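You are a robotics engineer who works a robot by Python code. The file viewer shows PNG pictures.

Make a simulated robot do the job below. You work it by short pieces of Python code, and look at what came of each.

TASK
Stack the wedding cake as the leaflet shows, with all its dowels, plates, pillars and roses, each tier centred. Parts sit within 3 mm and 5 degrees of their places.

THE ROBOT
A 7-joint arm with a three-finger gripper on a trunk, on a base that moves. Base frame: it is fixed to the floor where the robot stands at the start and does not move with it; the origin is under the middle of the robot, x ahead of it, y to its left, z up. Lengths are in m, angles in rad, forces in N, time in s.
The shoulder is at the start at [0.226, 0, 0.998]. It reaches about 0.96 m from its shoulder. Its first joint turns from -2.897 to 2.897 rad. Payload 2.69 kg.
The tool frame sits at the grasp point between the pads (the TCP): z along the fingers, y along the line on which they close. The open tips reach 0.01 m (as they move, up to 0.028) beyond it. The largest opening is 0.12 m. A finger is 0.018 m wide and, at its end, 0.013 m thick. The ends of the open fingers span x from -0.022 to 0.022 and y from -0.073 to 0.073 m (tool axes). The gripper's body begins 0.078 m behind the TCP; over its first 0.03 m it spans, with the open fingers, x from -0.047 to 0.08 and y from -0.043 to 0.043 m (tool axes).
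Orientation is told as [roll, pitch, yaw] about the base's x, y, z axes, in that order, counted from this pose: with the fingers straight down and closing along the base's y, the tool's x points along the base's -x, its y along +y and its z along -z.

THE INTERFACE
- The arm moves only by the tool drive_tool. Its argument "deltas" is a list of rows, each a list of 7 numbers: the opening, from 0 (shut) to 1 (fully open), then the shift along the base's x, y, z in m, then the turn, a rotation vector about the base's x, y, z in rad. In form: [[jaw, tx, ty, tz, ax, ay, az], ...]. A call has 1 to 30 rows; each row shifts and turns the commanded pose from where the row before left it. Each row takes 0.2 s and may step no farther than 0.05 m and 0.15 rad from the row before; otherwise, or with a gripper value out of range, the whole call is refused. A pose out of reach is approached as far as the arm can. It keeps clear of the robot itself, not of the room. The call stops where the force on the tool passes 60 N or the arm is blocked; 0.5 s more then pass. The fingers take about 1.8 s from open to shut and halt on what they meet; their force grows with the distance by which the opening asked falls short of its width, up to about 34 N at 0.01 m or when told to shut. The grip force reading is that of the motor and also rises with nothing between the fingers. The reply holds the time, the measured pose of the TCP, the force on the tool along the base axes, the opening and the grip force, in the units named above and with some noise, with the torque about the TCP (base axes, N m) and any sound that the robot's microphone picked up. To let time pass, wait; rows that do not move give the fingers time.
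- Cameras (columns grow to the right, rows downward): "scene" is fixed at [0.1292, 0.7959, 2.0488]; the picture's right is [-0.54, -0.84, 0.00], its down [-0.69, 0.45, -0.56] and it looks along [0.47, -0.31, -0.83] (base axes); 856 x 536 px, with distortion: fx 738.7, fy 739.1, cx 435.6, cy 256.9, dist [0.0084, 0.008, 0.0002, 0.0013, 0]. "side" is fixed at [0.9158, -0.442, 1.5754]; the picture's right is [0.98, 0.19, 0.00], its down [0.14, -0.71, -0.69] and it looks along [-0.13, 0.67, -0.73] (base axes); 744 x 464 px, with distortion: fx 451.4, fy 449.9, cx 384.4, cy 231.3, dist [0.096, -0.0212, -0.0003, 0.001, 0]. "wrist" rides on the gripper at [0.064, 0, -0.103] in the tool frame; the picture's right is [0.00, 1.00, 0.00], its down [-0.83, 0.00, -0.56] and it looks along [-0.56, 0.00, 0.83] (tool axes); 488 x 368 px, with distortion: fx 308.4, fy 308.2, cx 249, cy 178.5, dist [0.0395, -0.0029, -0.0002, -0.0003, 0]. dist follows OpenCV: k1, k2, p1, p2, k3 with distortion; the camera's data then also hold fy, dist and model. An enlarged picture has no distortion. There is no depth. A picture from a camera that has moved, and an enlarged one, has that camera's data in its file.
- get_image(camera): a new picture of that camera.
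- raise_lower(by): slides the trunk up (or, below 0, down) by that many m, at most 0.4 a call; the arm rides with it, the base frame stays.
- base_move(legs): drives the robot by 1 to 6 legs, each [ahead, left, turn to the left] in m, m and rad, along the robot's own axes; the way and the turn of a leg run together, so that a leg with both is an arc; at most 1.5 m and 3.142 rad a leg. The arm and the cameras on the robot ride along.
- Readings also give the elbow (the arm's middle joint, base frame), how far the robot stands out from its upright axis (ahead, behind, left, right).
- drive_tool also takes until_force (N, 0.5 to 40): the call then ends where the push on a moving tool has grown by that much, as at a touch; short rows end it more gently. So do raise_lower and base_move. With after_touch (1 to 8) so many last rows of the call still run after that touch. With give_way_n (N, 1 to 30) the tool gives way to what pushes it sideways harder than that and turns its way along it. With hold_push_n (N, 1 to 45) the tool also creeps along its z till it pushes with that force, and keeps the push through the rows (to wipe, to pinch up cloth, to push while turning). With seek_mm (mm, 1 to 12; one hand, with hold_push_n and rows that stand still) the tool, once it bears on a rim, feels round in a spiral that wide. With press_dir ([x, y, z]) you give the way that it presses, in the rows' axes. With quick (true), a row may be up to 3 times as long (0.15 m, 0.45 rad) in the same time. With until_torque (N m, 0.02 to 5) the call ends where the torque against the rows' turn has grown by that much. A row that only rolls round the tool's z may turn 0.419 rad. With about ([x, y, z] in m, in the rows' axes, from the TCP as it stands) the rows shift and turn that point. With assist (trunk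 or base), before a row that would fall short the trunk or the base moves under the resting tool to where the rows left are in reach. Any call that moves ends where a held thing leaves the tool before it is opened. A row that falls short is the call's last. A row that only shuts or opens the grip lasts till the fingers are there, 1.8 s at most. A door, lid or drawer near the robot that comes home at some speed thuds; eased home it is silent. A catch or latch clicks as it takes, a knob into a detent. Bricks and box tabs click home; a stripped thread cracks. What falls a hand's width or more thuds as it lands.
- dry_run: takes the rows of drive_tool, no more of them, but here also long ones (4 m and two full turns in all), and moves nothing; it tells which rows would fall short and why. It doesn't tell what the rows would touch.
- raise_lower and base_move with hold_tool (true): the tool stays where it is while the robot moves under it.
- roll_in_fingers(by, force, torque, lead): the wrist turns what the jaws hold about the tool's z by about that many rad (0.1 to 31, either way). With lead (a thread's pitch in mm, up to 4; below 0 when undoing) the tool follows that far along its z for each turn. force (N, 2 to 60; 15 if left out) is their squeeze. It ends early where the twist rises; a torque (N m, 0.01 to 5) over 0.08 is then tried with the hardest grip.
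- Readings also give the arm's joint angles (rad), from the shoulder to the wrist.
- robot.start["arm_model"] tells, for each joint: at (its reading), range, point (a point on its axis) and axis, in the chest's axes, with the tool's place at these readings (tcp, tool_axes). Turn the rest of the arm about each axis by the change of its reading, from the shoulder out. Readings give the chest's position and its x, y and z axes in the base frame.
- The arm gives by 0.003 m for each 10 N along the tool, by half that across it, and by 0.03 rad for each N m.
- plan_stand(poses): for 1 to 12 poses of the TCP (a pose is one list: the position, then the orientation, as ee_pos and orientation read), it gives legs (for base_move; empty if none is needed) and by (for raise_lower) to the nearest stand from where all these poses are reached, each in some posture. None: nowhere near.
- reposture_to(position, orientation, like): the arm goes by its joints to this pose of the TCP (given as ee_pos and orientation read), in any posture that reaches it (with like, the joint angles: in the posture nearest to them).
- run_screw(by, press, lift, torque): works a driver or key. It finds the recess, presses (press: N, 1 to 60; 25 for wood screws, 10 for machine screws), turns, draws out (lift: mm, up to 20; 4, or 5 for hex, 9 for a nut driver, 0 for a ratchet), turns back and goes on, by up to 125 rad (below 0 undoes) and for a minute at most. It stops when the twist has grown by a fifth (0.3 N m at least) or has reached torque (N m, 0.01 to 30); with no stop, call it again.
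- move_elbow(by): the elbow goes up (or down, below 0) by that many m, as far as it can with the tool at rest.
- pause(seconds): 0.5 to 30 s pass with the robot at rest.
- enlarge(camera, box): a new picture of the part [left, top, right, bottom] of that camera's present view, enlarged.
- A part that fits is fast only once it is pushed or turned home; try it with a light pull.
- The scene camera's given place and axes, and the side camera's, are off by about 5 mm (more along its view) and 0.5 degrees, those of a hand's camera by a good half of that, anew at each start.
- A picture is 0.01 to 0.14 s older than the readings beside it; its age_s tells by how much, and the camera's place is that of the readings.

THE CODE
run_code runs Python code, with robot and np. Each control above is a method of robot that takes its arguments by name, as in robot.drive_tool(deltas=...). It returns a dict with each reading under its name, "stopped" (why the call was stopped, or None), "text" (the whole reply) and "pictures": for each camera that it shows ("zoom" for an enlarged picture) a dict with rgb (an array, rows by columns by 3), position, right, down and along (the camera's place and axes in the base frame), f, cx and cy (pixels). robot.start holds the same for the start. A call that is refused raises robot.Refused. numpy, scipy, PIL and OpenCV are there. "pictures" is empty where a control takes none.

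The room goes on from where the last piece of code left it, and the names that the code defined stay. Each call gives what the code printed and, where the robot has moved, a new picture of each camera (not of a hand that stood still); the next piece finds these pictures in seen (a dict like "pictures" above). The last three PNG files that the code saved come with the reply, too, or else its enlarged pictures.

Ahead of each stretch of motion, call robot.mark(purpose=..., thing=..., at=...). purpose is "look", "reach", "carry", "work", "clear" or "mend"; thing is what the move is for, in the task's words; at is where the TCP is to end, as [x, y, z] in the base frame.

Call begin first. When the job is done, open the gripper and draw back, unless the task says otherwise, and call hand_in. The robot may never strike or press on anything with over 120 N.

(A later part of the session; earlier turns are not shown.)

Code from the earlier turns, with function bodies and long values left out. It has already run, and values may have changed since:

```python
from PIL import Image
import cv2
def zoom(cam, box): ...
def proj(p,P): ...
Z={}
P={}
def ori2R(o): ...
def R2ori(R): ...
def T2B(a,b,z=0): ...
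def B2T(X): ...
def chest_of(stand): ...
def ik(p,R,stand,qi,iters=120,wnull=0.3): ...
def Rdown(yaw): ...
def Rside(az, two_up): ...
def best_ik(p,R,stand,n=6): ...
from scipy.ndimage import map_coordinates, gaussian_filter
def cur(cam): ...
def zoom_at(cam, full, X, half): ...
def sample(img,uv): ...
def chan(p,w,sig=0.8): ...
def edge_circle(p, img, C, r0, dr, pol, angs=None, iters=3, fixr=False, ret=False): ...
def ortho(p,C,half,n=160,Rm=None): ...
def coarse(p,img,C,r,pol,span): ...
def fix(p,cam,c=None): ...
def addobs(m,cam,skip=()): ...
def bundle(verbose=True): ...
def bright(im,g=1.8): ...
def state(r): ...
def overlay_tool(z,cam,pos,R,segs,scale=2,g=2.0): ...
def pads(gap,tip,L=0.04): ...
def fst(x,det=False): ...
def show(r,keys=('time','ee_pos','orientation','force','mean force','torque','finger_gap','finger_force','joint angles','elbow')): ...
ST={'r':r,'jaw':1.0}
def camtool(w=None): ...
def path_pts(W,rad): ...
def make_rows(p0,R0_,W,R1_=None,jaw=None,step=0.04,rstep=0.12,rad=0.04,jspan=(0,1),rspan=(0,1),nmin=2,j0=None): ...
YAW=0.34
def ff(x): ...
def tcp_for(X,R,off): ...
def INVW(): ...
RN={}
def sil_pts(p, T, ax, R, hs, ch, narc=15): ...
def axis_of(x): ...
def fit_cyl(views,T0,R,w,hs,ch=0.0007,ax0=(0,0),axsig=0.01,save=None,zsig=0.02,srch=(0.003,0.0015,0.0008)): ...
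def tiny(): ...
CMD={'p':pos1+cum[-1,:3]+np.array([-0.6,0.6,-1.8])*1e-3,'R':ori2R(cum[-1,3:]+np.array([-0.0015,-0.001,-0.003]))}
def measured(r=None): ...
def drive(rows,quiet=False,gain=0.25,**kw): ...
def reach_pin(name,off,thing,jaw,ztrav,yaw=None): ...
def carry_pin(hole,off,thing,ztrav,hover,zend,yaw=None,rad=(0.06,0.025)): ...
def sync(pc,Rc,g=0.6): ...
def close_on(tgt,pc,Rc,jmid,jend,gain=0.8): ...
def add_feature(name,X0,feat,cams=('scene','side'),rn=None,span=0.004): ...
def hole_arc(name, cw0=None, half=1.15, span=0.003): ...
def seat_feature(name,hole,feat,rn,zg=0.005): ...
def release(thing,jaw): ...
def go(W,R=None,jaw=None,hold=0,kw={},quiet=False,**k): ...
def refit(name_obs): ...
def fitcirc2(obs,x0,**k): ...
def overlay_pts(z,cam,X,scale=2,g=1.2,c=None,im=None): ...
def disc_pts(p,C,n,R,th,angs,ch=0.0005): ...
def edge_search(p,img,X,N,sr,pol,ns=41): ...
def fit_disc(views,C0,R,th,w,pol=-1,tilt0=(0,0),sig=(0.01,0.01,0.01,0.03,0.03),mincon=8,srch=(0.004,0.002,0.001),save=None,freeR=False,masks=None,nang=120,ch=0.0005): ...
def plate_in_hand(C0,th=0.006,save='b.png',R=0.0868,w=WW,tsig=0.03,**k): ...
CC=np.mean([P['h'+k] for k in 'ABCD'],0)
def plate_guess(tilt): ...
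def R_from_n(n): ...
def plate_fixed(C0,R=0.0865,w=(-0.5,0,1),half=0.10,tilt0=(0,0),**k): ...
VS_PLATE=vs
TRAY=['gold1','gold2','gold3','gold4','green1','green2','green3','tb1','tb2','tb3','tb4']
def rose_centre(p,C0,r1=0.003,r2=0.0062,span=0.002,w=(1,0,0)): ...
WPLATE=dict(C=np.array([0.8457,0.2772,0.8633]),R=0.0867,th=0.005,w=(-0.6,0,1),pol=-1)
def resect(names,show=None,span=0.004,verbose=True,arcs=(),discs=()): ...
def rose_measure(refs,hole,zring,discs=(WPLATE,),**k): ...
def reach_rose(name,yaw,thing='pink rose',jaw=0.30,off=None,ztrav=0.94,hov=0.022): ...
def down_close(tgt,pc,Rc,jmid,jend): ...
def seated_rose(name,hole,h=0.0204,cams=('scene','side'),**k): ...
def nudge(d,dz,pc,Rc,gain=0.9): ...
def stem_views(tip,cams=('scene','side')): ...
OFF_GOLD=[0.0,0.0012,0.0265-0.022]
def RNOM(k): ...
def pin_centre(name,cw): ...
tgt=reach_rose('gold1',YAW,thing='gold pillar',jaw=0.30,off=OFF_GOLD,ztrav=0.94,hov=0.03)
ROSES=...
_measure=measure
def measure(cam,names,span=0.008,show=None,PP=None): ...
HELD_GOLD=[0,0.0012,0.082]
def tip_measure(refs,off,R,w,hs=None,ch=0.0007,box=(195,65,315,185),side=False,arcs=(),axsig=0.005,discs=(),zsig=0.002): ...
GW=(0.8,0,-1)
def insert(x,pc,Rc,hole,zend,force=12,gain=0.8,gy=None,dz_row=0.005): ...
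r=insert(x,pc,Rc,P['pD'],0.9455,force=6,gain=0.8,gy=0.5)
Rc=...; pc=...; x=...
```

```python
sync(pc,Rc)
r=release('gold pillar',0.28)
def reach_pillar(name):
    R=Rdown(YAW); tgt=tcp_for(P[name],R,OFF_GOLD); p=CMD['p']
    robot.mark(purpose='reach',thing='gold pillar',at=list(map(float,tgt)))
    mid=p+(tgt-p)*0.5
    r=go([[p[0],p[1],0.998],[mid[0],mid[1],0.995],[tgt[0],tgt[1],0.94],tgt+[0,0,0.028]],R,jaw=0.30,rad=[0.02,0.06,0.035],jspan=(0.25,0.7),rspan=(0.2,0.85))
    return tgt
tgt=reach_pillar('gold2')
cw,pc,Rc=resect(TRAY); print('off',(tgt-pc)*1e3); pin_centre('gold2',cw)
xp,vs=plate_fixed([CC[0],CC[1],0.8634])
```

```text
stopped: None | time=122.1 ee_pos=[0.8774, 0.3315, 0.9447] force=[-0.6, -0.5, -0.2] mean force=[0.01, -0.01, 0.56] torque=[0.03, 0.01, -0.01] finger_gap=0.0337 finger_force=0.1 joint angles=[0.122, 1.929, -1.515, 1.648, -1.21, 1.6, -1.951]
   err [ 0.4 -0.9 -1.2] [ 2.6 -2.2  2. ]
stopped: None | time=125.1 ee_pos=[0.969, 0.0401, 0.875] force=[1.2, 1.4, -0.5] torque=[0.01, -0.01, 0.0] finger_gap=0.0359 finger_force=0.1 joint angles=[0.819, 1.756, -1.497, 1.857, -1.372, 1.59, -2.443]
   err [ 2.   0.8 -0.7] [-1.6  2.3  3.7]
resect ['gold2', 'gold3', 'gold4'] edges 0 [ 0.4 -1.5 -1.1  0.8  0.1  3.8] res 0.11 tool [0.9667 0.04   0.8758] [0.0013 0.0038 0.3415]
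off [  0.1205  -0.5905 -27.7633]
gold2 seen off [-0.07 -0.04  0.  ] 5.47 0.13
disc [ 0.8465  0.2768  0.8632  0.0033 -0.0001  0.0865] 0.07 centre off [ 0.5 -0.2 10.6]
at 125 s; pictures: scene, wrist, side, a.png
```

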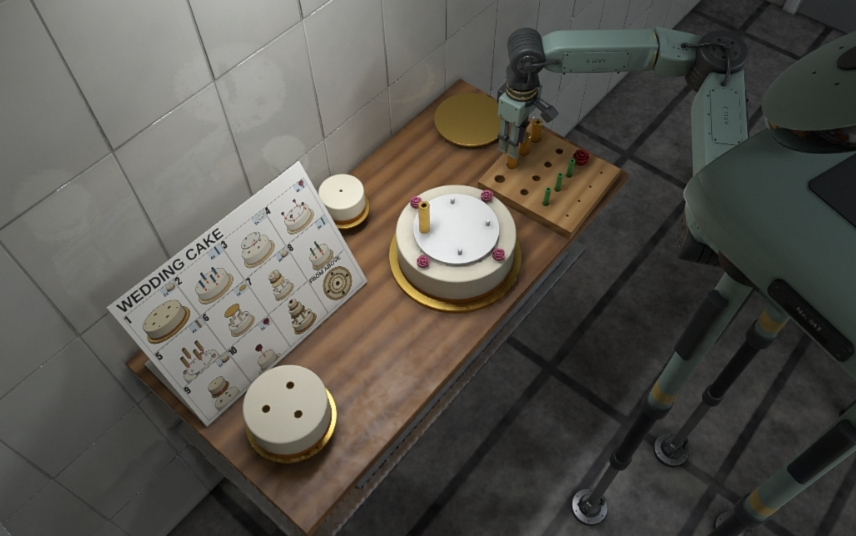

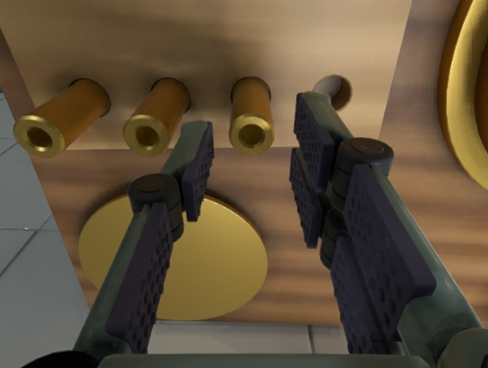

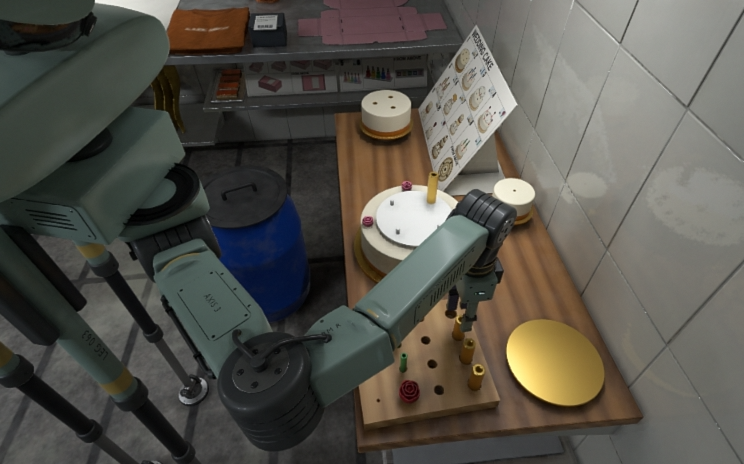

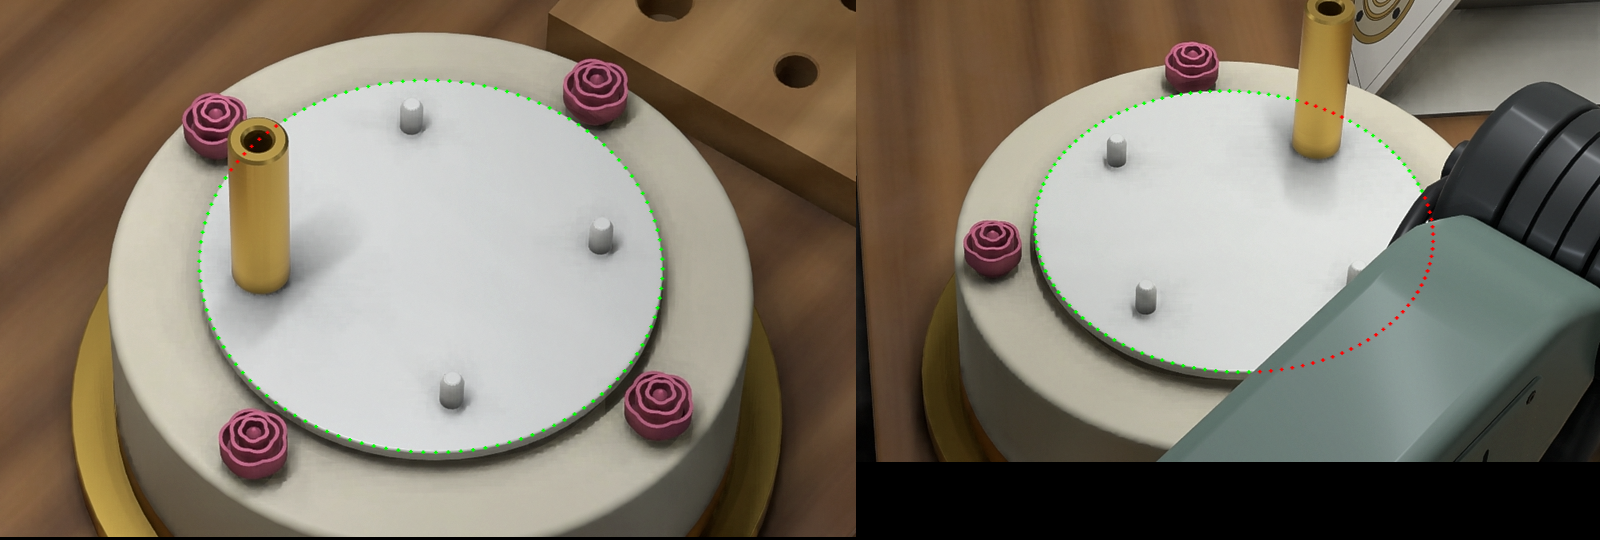

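```python
PEG0={k:np.r_[P['h'+k][:2]+np.array(o)*1e-3,0.8773] for k,o in zip('ABCD',[(-0.2,0.3),(-0.2,0.0),(-0.3,-0.1),(-0.4,0.1)])}
def update_peg(k):
    ref=ortho(VS_PLATE[0],PEG0[k]-[0,0,0.002],0.007,71,np.eye(3)).astype(np.float32).mean(2)
    z=fix(zoom_at('scene',fix(cur('scene'),'scene'),PEG0[k],0.02),'scene'); im=ortho(z,PEG0[k]-[0,0,0.002],0.011,111,np.eye(3)).astype(np.float32).mean(2)
    hp=lambda a:(a-gaussian_filter(a,8)).astype(np.float32)
    s=cv2.matchTemplate(hp(im),hp(ref),cv2.TM_CCOEFF_NORMED); iy,ix=np.unravel_index(s.argmax(),s.shape)
    d=np.array([-(iy-20),-(ix-20),0])*0.0002; P['p'+k]=PEG0[k]+d; print('peg',k,np.round(d*1e3,1),round(float(s.max()),2))
for k in 'ABC': update_peg(k)
WPLATE['C']=np.array([xp[0],xp[1],0.8633])
r=down_close(tgt,pc,Rc,0.26,0.10); assert 0.0195<r['finger_gap']<0.0225
TRAY.remove('gold2')
HELD_GOLD=[0.0003,0.0014,0.083]
carry_pin(P['pC'],HELD_GOLD,'gold pillar',0.992,0.010,0.946,rad=(0.06,0.02))
x,pc,Rc=tip_measure(['RA','RB','RC','RD'],HELD_GOLD,0.0105,GW,ch=0.0012,discs=(WPLATE,),zsig=0.002); print('tip-peg',(x[:3]-P['pC'])*1e3)
```

```text
peg A [ 0.4 -1.2  0. ] 0.92
peg B [0. 0. 0.] 0.94
peg C [1.2 0.4 0. ] 0.94
stopped: None | time=126.7 ee_pos=[0.9697, 0.039, 0.8489] force=[0.2, -0.5, -0.4] torque=[-0.02, 0.0, -0.01] finger_gap=0.0208 finger_force=26.2 joint angles=[0.822, 1.721, -1.538, 1.871, -1.417, 1.552, -2.443]
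   err [ 2.9 -0.6  1.2] [ 5.5 -5.3  2. ]
stopped: None | time=129.7 ee_pos=[0.7891, 0.3023, 0.9693] force=[0.0, -0.1, 0.2] torque=[0.01, 0.01, -0.02] finger_gap=0.0208 finger_force=26.4 joint angles=[0.209, 1.934, -1.344, 1.927, -1.154, 1.644, -1.709]
   err [-2.5 -2.1 -0.4] [-0.7 -3.1 -5.3]
resect ['RA', 'RD'] edges 70 [-0.3 -0.  -0.1 -0.5 -1.6  3.7] res 0.66 tool [0.7875 0.3027 0.9707] [-0.0009 -0.0034  0.332 ]
tip [0.7855 0.3035 0.886  0.0003 0.0029] fit 0.17 in tool [ 1.9  1.5 84.7]
tip-peg [-4.4257 -2.5151  8.6758]
at 130 s; pictures: scene, wrist, side, a.png
```

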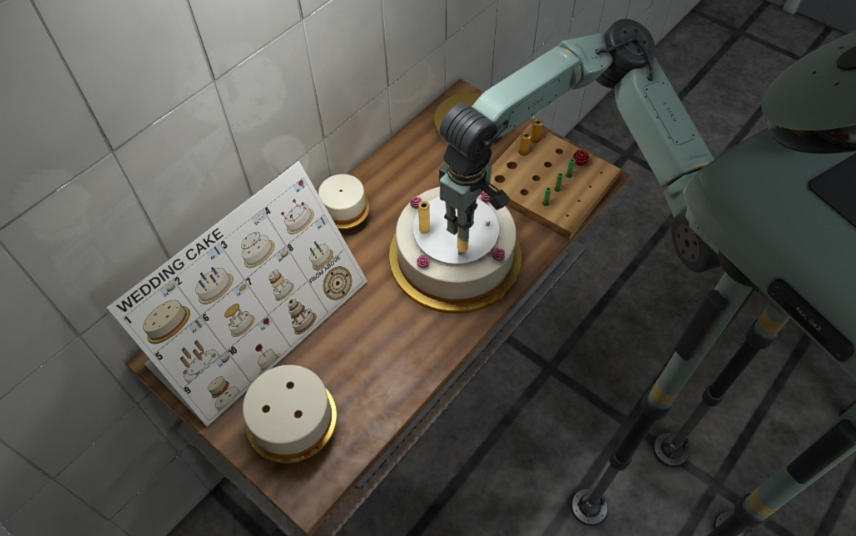

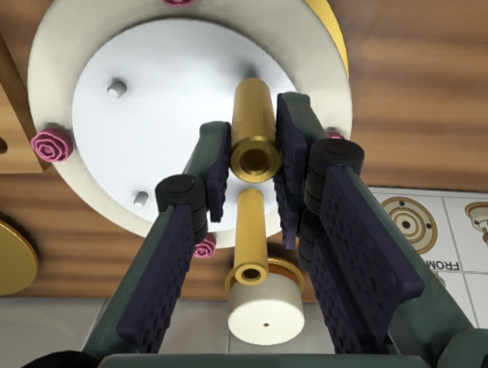

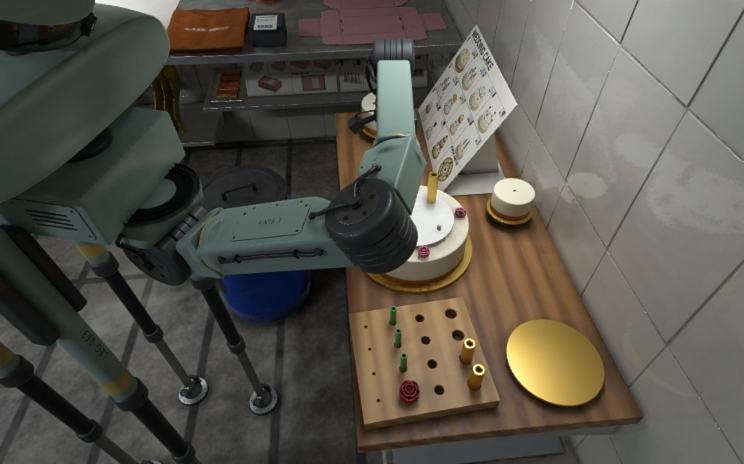

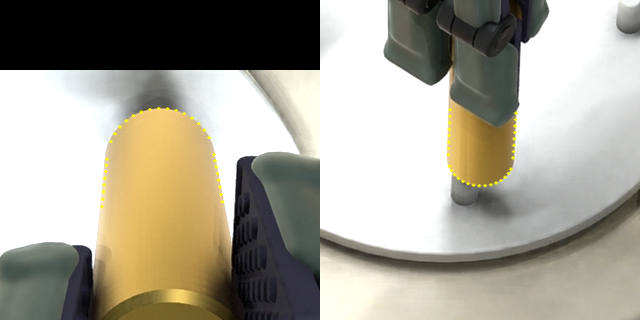

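```python
FF=0.003
r=nudge(P['pC']-x[:3],-0.004,pc,Rc,gain=0.78)
off=Rc.T@(x[:3]-pc)
x,pc,Rc=tip_measure(['RA','RB','RC','RD'],off,0.0105,GW,ch=0.0012,discs=(WPLATE,),zsig=0.002); e=(x[:3]-P['pC']); print('tip-peg',e*1e3)
assert np.linalg.norm(e[:2])<0.002
r=insert(x,pc,Rc,P['pC'],pc[2]-(x[2]-0.8633)-0.0005,force=6,gain=0.6)
cw,pc,Rc=resect(['RA','RB','RC','RD'],discs=(WPLATE,)); print('bottom',(pc+Rc@off-P['pC'])*1e3)
```

```text
stopped: None | time=130.4 ee_pos=[0.7924, 0.3037, 0.966] force=[0.2, -0.2, -0.1] torque=[0.01, -0.02, -0.01] finger_gap=0.0208 finger_force=26.1 joint angles=[0.204, 1.929, -1.354, 1.918, -1.164, 1.641, -1.716]
   err [ 1.4 -1.  -0.4] [-0.4 -1.   2.7]
resect ['RA'] edges 71 [ 1.8 -0.3 -0.9 -0.  -0.2  0.5] res 0.45 tool [0.7909 0.305  0.9672] [-0.0012 -0.0043  0.3354]
tip [ 0.7891  0.3059  0.8822 -0.0003  0.0033] fit 0.18 in tool [ 1.8  1.5 85. ]
tip-peg [-0.8675 -0.149   4.9481]
stopped: stopped in row 6: the force on the tool changed by as much as was asked; the commanded pose now lies on the row's line, as far along as the tool got | time=132.4 ee_pos=[0.7942, 0.3055, 0.9484] force=[-0.3, -0.3, 0.6] torque=[0.0, 0.02, -0.02] finger_gap=0.0208 finger_force=25.2 joint angles=[0.204, 1.908, -1.384, 1.936, -1.194, 1.616, -1.712]
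   err [2.2 0.3 0.8] [ 0.4  0.5 -0.7]
resect ['RA', 'RD'] edges 77 [ 0.3  0.1 -0.7  0.3 -0.2  0.1] res 0.59 tool [0.7925 0.3055 0.9492] [-0.0003 -0.0036  0.3357]
bottom [  0.5898   0.2973 -12.8195]
at 132 s; pictures: scene, wrist, side, a.png
```

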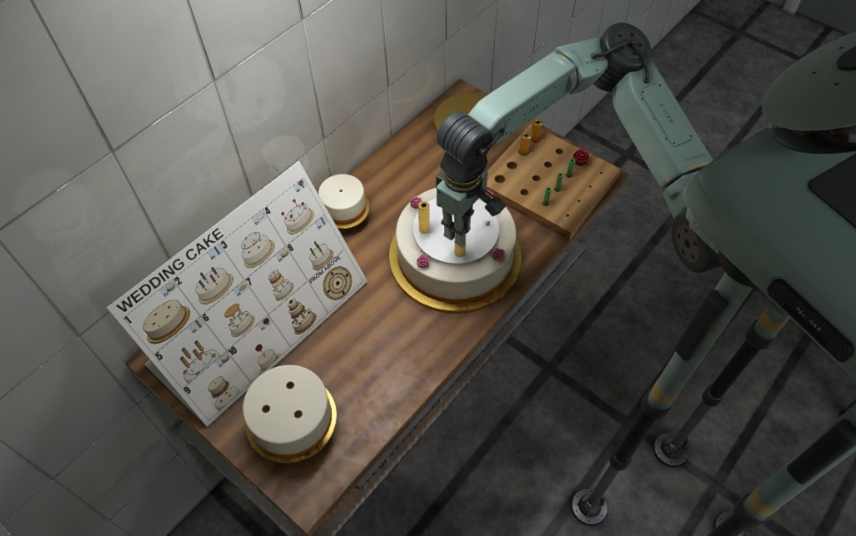

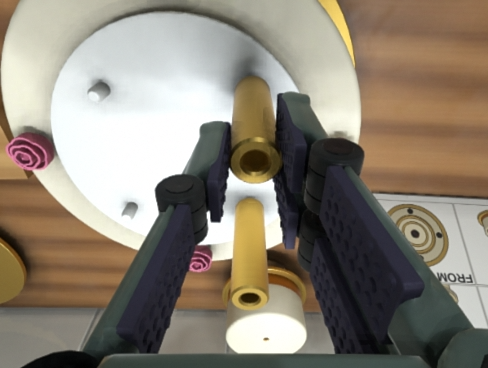

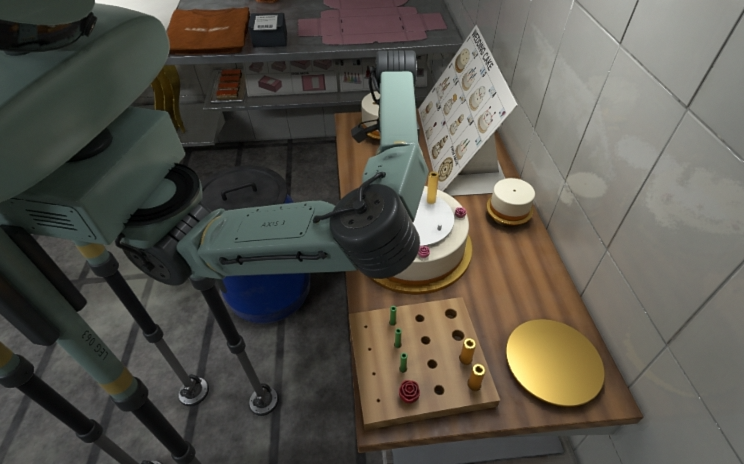

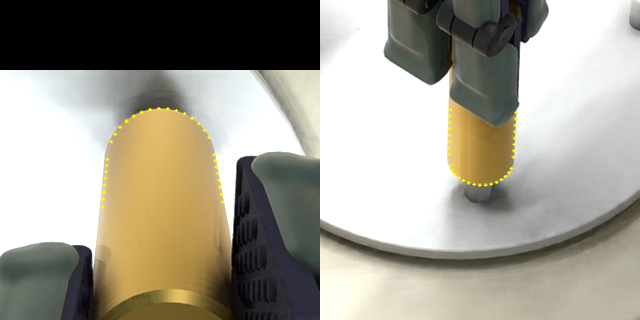

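```python
sync(pc,Rc,1.0)
_drive=drive
def drive(rows,quiet=False,gain=0.0,**kw): return _drive(rows,quiet=quiet,gain=gain,**kw)
r=release('gold pillar',0.28)
tgt=reach_pillar('gold3')
cw,pc,Rc=resect(TRAY); print('off',(tgt-pc)*1e3); X=pin_centre('gold3',cw); assert np.linalg.norm(X-P['gold3'])<0.001
xp,vs=plate_fixed([CC[0],CC[1],0.8634]); WPLATE['C']=np.array([xp[0],xp[1],0.8633])
for k in 'AB': update_peg(k)
r=down_close(tgt,pc,Rc,0.26,0.10); assert 0.0195<r['finger_gap']<0.0225
TRAY.remove('gold3')
HELD_GOLD=[0.0008,0.0014,0.0835]
carry_pin(P['pA'],HELD_GOLD,'gold pillar',0.992,0.010,0.947,rad=(0.06,0.02))
x,pc,Rc=tip_measure(['RA','RB','RC','RD'],HELD_GOLD,0.0105,GW,ch=0.0012,discs=(WPLATE,),zsig=0.002,side=True); print('tip-peg',(x[:3]-P['pA'])*1e3)
```

```text
stopped: None | time=133.2 ee_pos=[0.7942, 0.3041, 0.9484] force=[0.0, 1.0, 0.0] mean force=[-0.16, 0.05, 0.23] torque=[0.02, -0.03, -0.04] finger_gap=0.0337 finger_force=0.1 joint angles=[0.206, 1.908, -1.384, 1.936, -1.194, 1.618, -1.714]
   err [ 1.7 -1.  -1.3] [-1.1  0.9 -1. ]
stopped: None | time=136.5 ee_pos=[0.9876, -0.0071, 0.8755] force=[-0.1, -0.4, -0.7] torque=[0.01, -0.01, -0.04] finger_gap=0.0357 finger_force=0.0 joint angles=[0.88, 1.689, -1.452, 1.799, -1.429, 1.66, -2.552]
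   err [ 3.   0.3 -0.6] [-3.  -0.6 -1.3]
resect ['gold4'] edges 0 [ 0.2 -1.2 -0.1  0.6  0.1  0.2] res 0.01 tool [ 0.9859 -0.0069  0.8747] [-0.0022  0.0011  0.3395]
off [ -1.5587  -0.3924 -26.7006]
gold3 seen off [-0.08 -0.58  0.  ] 5.54 0.15
disc [0.8467 0.2768 0.8633 0.0031 0.0005 0.0865] 0.08 centre off [ 0.7 -0.2 10.6]
peg A [ 0.8 -0.8  0. ] 0.93
peg B [ 0.6 -0.2  0. ] 0.94
stopped: None | time=138.2 ee_pos=[0.9861, -0.0075, 0.8489] force=[-0.2, 0.1, -0.4] torque=[0.01, 0.01, -0.04] finger_gap=0.0203 finger_force=25.9 joint angles=[0.885, 1.656, -1.494, 1.82, -1.471, 1.627, -2.553]
   err [2.2 0.2 1.1] [-1.7 -1.1  7.2]
stopped: None | time=141.0 ee_pos=[0.9038, 0.2448, 0.9705] force=[-0.7, -0.7, 0.4] torque=[0.0, 0.03, 0.01] finger_gap=0.0203 finger_force=25.8 joint angles=[0.354, 1.911, -1.395, 1.737, -1.203, 1.677, -2.059]
   err [-1.  -1.7  0.1] [3.  2.8 5.3]
resect ['RA'] edges 29 [-0.7 -0.4 -0.2 -0.  -1.   5.7] res 0.05 tool [0.9035 0.2445 0.9713] [0.0064 0.0019 0.3407]
tip [0.9034 0.246  0.8864 0.0138 0.0077] fit 0.15 in tool [-0.5  1.  84.9]
tip-peg [-0.17   -1.768   9.1399]
at 141 s; pictures: scene, wrist, side, a.png
```

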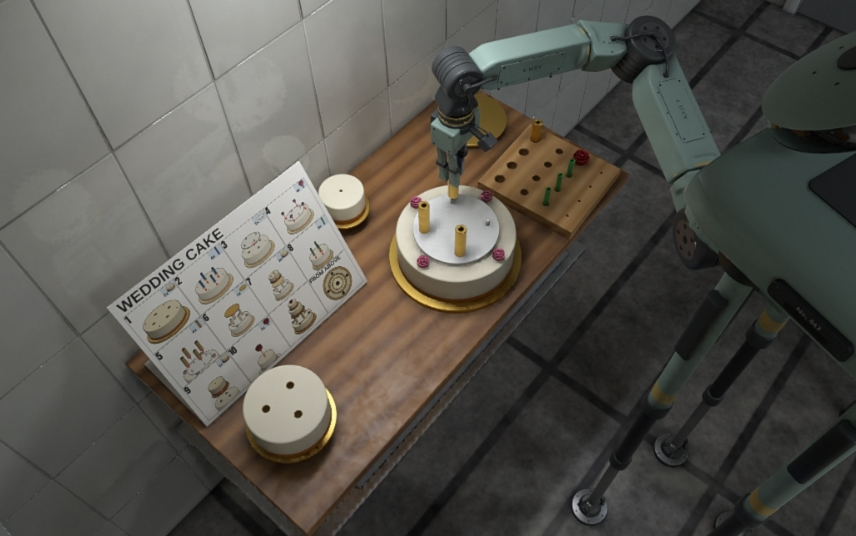

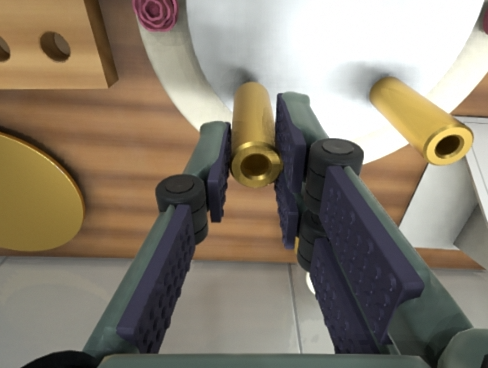

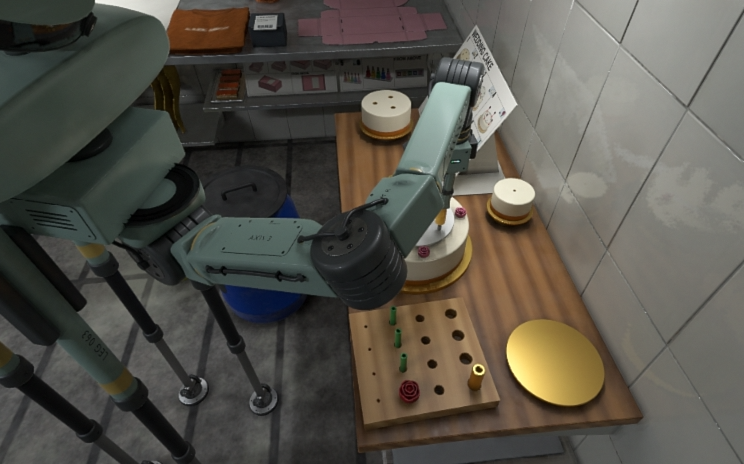

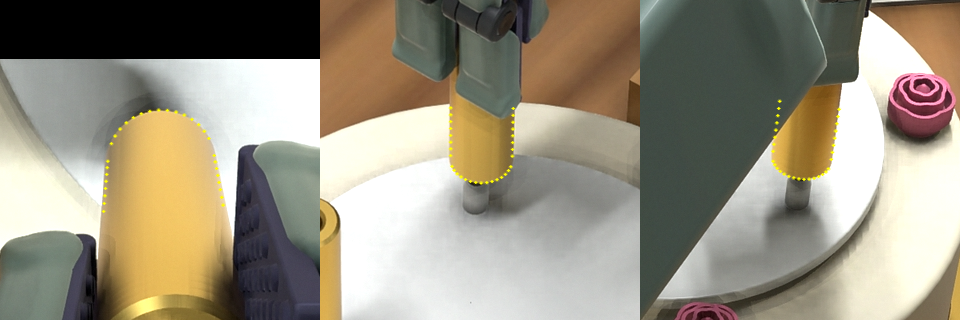

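```python
off=Rc.T@(x[:3]-pc)
r=insert(x,pc,Rc,P['pA'],pc[2]-(x[2]-0.8633)-0.0005,force=6,gain=0.7)
cw,pc,Rc=resect(['RA','RB','RC','RD'],discs=(WPLATE,)); b=pc+Rc@off-P['pA']; print('bottom',b*1e3); tiny()
assert b[2]<-0.012
sync(pc,Rc,1.0)
r=release('gold pillar',0.28)
tgt=reach_pillar('gold4')
cw,pc,Rc=resect(TRAY); print('off',(tgt-pc)*1e3); X=pin_centre('gold4',cw)
xp,vs=plate_fixed([CC[0],CC[1],0.8634]); WPLATE['C']=np.array([xp[0],xp[1],0.8633]); update_peg('B')
```

```text
stopped: None | time=142.7 ee_pos=[0.9058, 0.2467, 0.9471] force=[0.6, 0.1, 0.4] torque=[-0.01, 0.02, 0.01] finger_gap=0.0203 finger_force=26.2 joint angles=[0.353, 1.881, -1.428, 1.758, -1.236, 1.646, -2.053]
   err [ 2.2  1.6 -0.1] [-2.6 -1.7  5.3]
resect ['RA'] edges 22 [-0.5 -1.5 -1.2 -0.  -1.1  1.4] res 0.03 tool [0.9043 0.2467 0.9482] [0.0033 0.0013 0.3452]
bottom [  0.762    0.2618 -13.9797]
stopped: None | time=143.5 ee_pos=[0.9059, 0.2465, 0.9471] force=[-0.3, 0.6, 0.1] mean force=[-0.03, -0.09, -0.31] torque=[-0.01, -0.03, -0.01] finger_gap=0.0337 finger_force=0.0 joint angles=[0.353, 1.881, -1.428, 1.758, -1.236, 1.646, -2.053]
   err [ 1.6  0.5 -0.7] [ 0.2 -0.1  0.7]
stopped: None | time=146.5 ee_pos=[1.004, -0.0566, 0.8733] force=[-0.4, -1.2, 0.3] torque=[0.0, -0.02, 0.01] finger_gap=0.0353 finger_force=0.1 joint angles=[0.942, 1.674, -1.461, 1.735, -1.454, 1.658, -2.684]
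   err [ 2.9 -2.2 -2.4] [ 2.2 -5.5 -1.9]
resect [] edges 0 [0. 0. 0. 0. 0. 0.] res None tool [ 1.0052 -0.0558  0.8738] [ 0.0003 -0.0052  0.3394]
off [ -3.4859   1.8223 -25.8336]
gold4 seen off [3.42 0.28 0.  ] 6.41 0.01
disc [0.8467 0.2769 0.8633 0.0032 0.0004 0.0865] 0.07 centre off [ 0.8 -0.1 10.6]
peg B [ 0.8 -0.2  0. ] 0.94
at 147 s; pictures: scene, wrist, side, t.png, a.png
```

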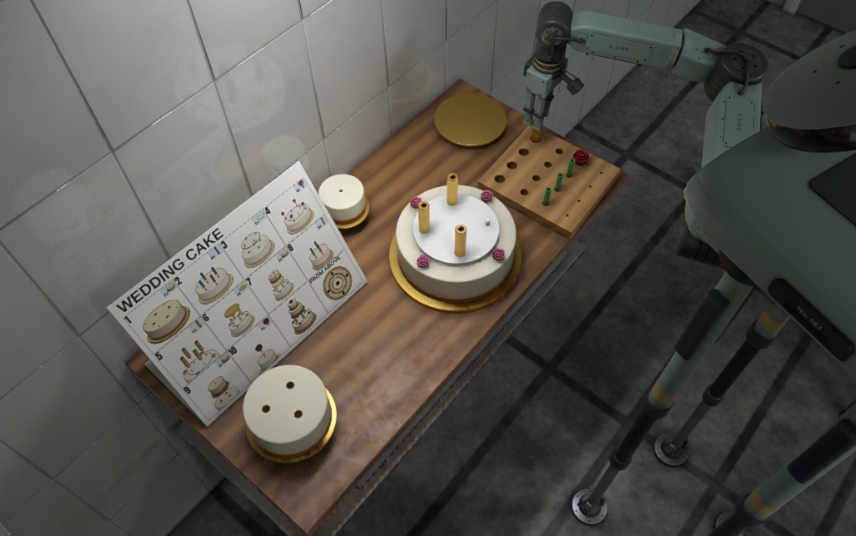

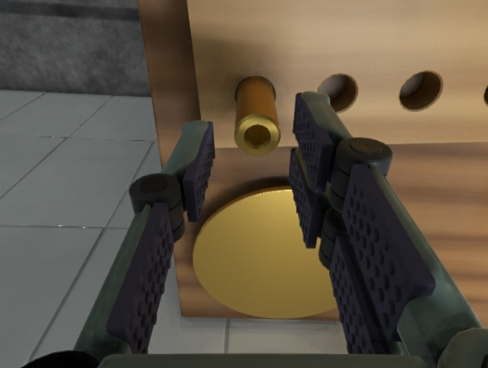

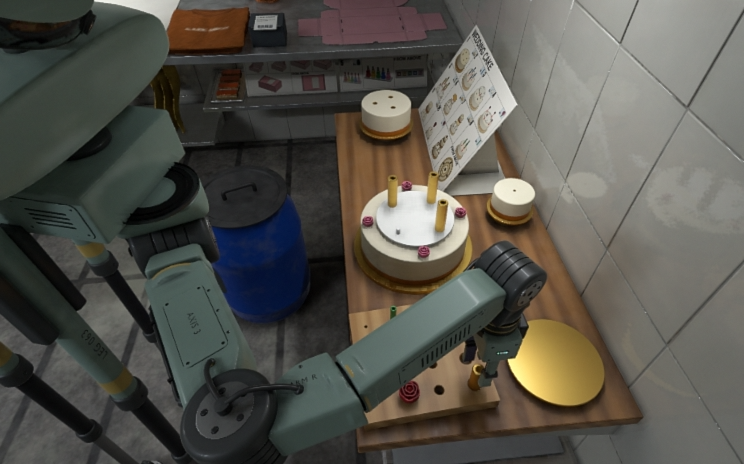

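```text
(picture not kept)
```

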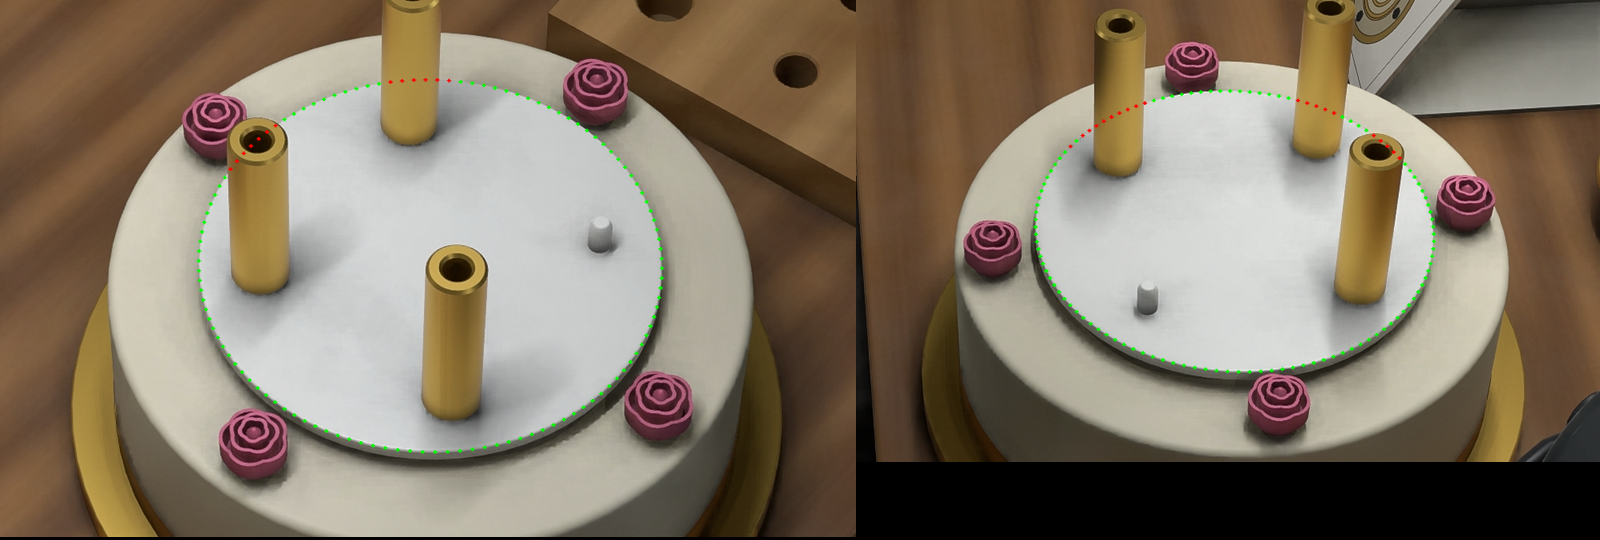

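```python
pc=pc-np.array([0.0029,0.0001,0])
r=down_close(tgt,pc,Rc,0.26,0.10); assert 0.0195<r['finger_gap']<0.0225
TRAY.remove('gold4')
carry_pin(P['pB'],HELD_GOLD,'gold pillar',0.992,0.010,0.947,rad=(0.06,0.02))
x,pc,Rc=tip_measure(['RA','RB','RC','RD'],HELD_GOLD,0.0105,GW,ch=0.0012,discs=(WPLATE,),zsig=0.002); print('tip-peg',(x[:3]-P['pB'])*1e3)
```

```text
stopped: None | time=148.1 ee_pos=[1.0037, -0.0537, 0.8495] force=[0.8, -0.6, 0.1] torque=[-0.08, -0.02, 0.0] finger_gap=0.0209 finger_force=25.8 joint angles=[0.944, 1.644, -1.497, 1.756, -1.489, 1.627, -2.669]
   err [1.4 0.7 0.8] [-2.5 -1.5 -1.6]
stopped: None | time=151.4 ee_pos=[0.8197, 0.2195, 0.9709] force=[-0.5, -0.8, -0.4] torque=[0.02, -0.01, 0.02] finger_gap=0.0209 finger_force=25.2 joint angles=[0.466, 1.915, -1.29, 2.033, -1.14, 1.655, -1.852]
   err [0.2 0.7 0.3] [-0.5 -0.8 -1.8]
resect ['RA'] edges 51 [  0.1  -3.1  -0.9 -10.    0.9   1.2] res 0.01 tool [0.8172 0.219  0.971 ] [ 0.0005 -0.0101  0.3391]
tip [0.8185 0.2201 0.886  0.0754 0.0129] fit 0.27 in tool [-0.7  0.6 85. ]
tip-peg [0.529  0.2543 8.7387]
at 151 s; pictures: scene, wrist, side, a.png
```

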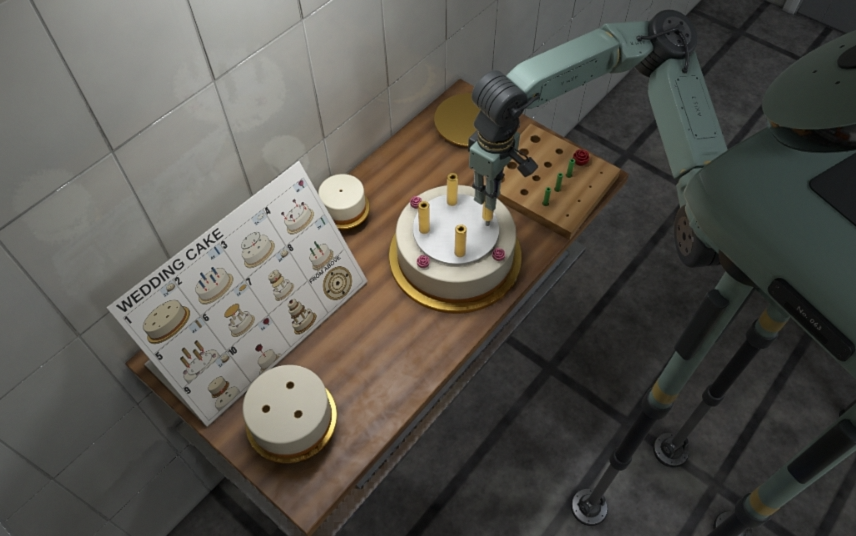

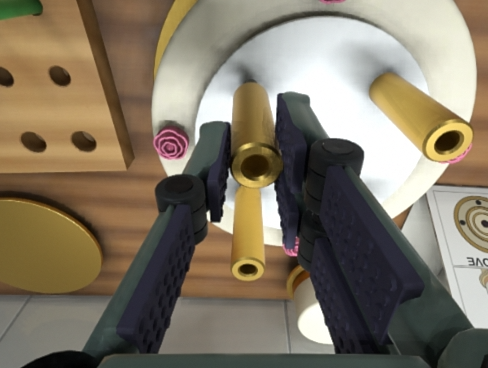

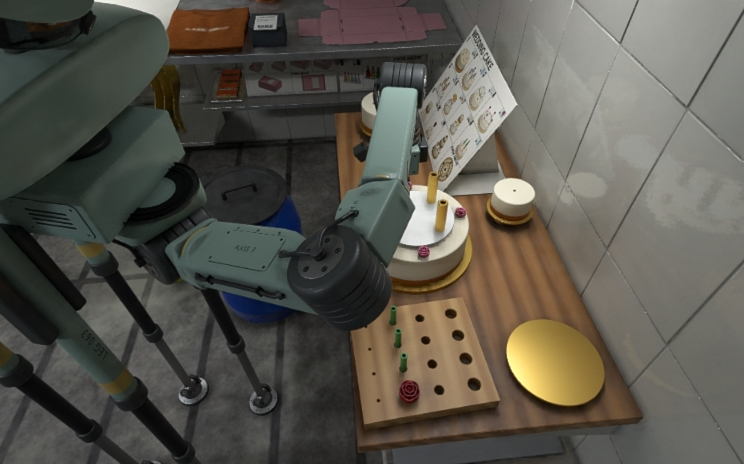

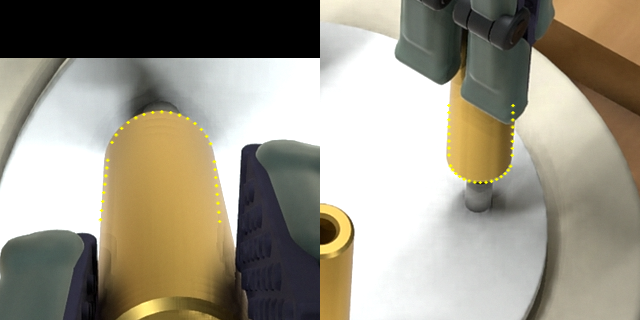

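```python
off=Rc.T@(x[:3]-pc)
r=insert(x,pc,Rc,P['pB'],pc[2]-(x[2]-0.8633)-0.0005,force=6,gain=0.5)
cw,pc,Rc=resect(['RA','RB','RC','RD'],discs=(WPLATE,)); b=pc+Rc@off-P['pB']; print('bottom',b*1e3); tiny()
assert b[2]<-0.012
sync(pc,Rc,0.7)
r=release('gold pillar',0.28)
xg,e,sd=fit_disc([fix(Z['s_gold'],'scene'),fix(Z['d_gold'],'side')],[1.1459,0.0294,0.779],0.0865,0.0005,(0.3,1,-0.8),freeR=True,sig=(.01,.01,.01,0.003,0.003),ch=0.0002,save='b.png',mincon=4); print(xg,e,sd*1e3)
zd=zoom('side',[480,380,660,464]); Image.fromarray(cv2.resize(bright(zd['rgb'],1.8),None,fx=2,fy=2,interpolation=cv2.INTER_CUBIC)).save('a.png'); Z['d_edge']=zd
zs=zoom('scene',[440,60,583,149]); Image.fromarray(cv2.resize(bright(zs['rgb'],1.8),None,fx=1.5,fy=1.5,interpolation=cv2.INTER_CUBIC)).save('c.png'); Z['s_edge']=zs
```

```text
stopped: None | time=152.9 ee_pos=[0.8196, 0.2193, 0.9488] force=[-0.5, 0.0, -0.3] torque=[-0.03, 0.09, -0.01] finger_gap=0.0209 finger_force=25.0 joint angles=[0.463, 1.888, -1.333, 2.056, -1.178, 1.625, -1.843]
   err [2.2 1.6 0.6] [-6.4  9.9 -0.8]
resect ['RA'] edges 48 [-2.  -0.  -1.7 -1.   0.3 -0.5] res 0.93 tool [0.8184 0.2194 0.9495] [-0.0023  0.0009  0.3403]
bottom [  0.9655   0.1201 -12.799 ]
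stopped: None | time=153.7 ee_pos=[0.8197, 0.2193, 0.9489] force=[0.0, 1.2, 0.2] mean force=[-0.35, -0.41, 0.28] torque=[-0.01, 0.01, 0.0] finger_gap=0.0338 finger_force=0.0 joint angles=[0.463, 1.888, -1.332, 2.056, -1.178, 1.625, -1.845]
   err [ 1.2  1.2 -0.5] [-1.8  3.4 -1.7]
[ 1.1459  0.0296  0.7796 -0.0011  0.0035  0.0861] 0.1239317059178199 [0.039  0.0234 0.0342 0.6336 0.4493 0.0231]
at 154 s; pictures: scene, wrist, side, b.png, a.png, c.png
```

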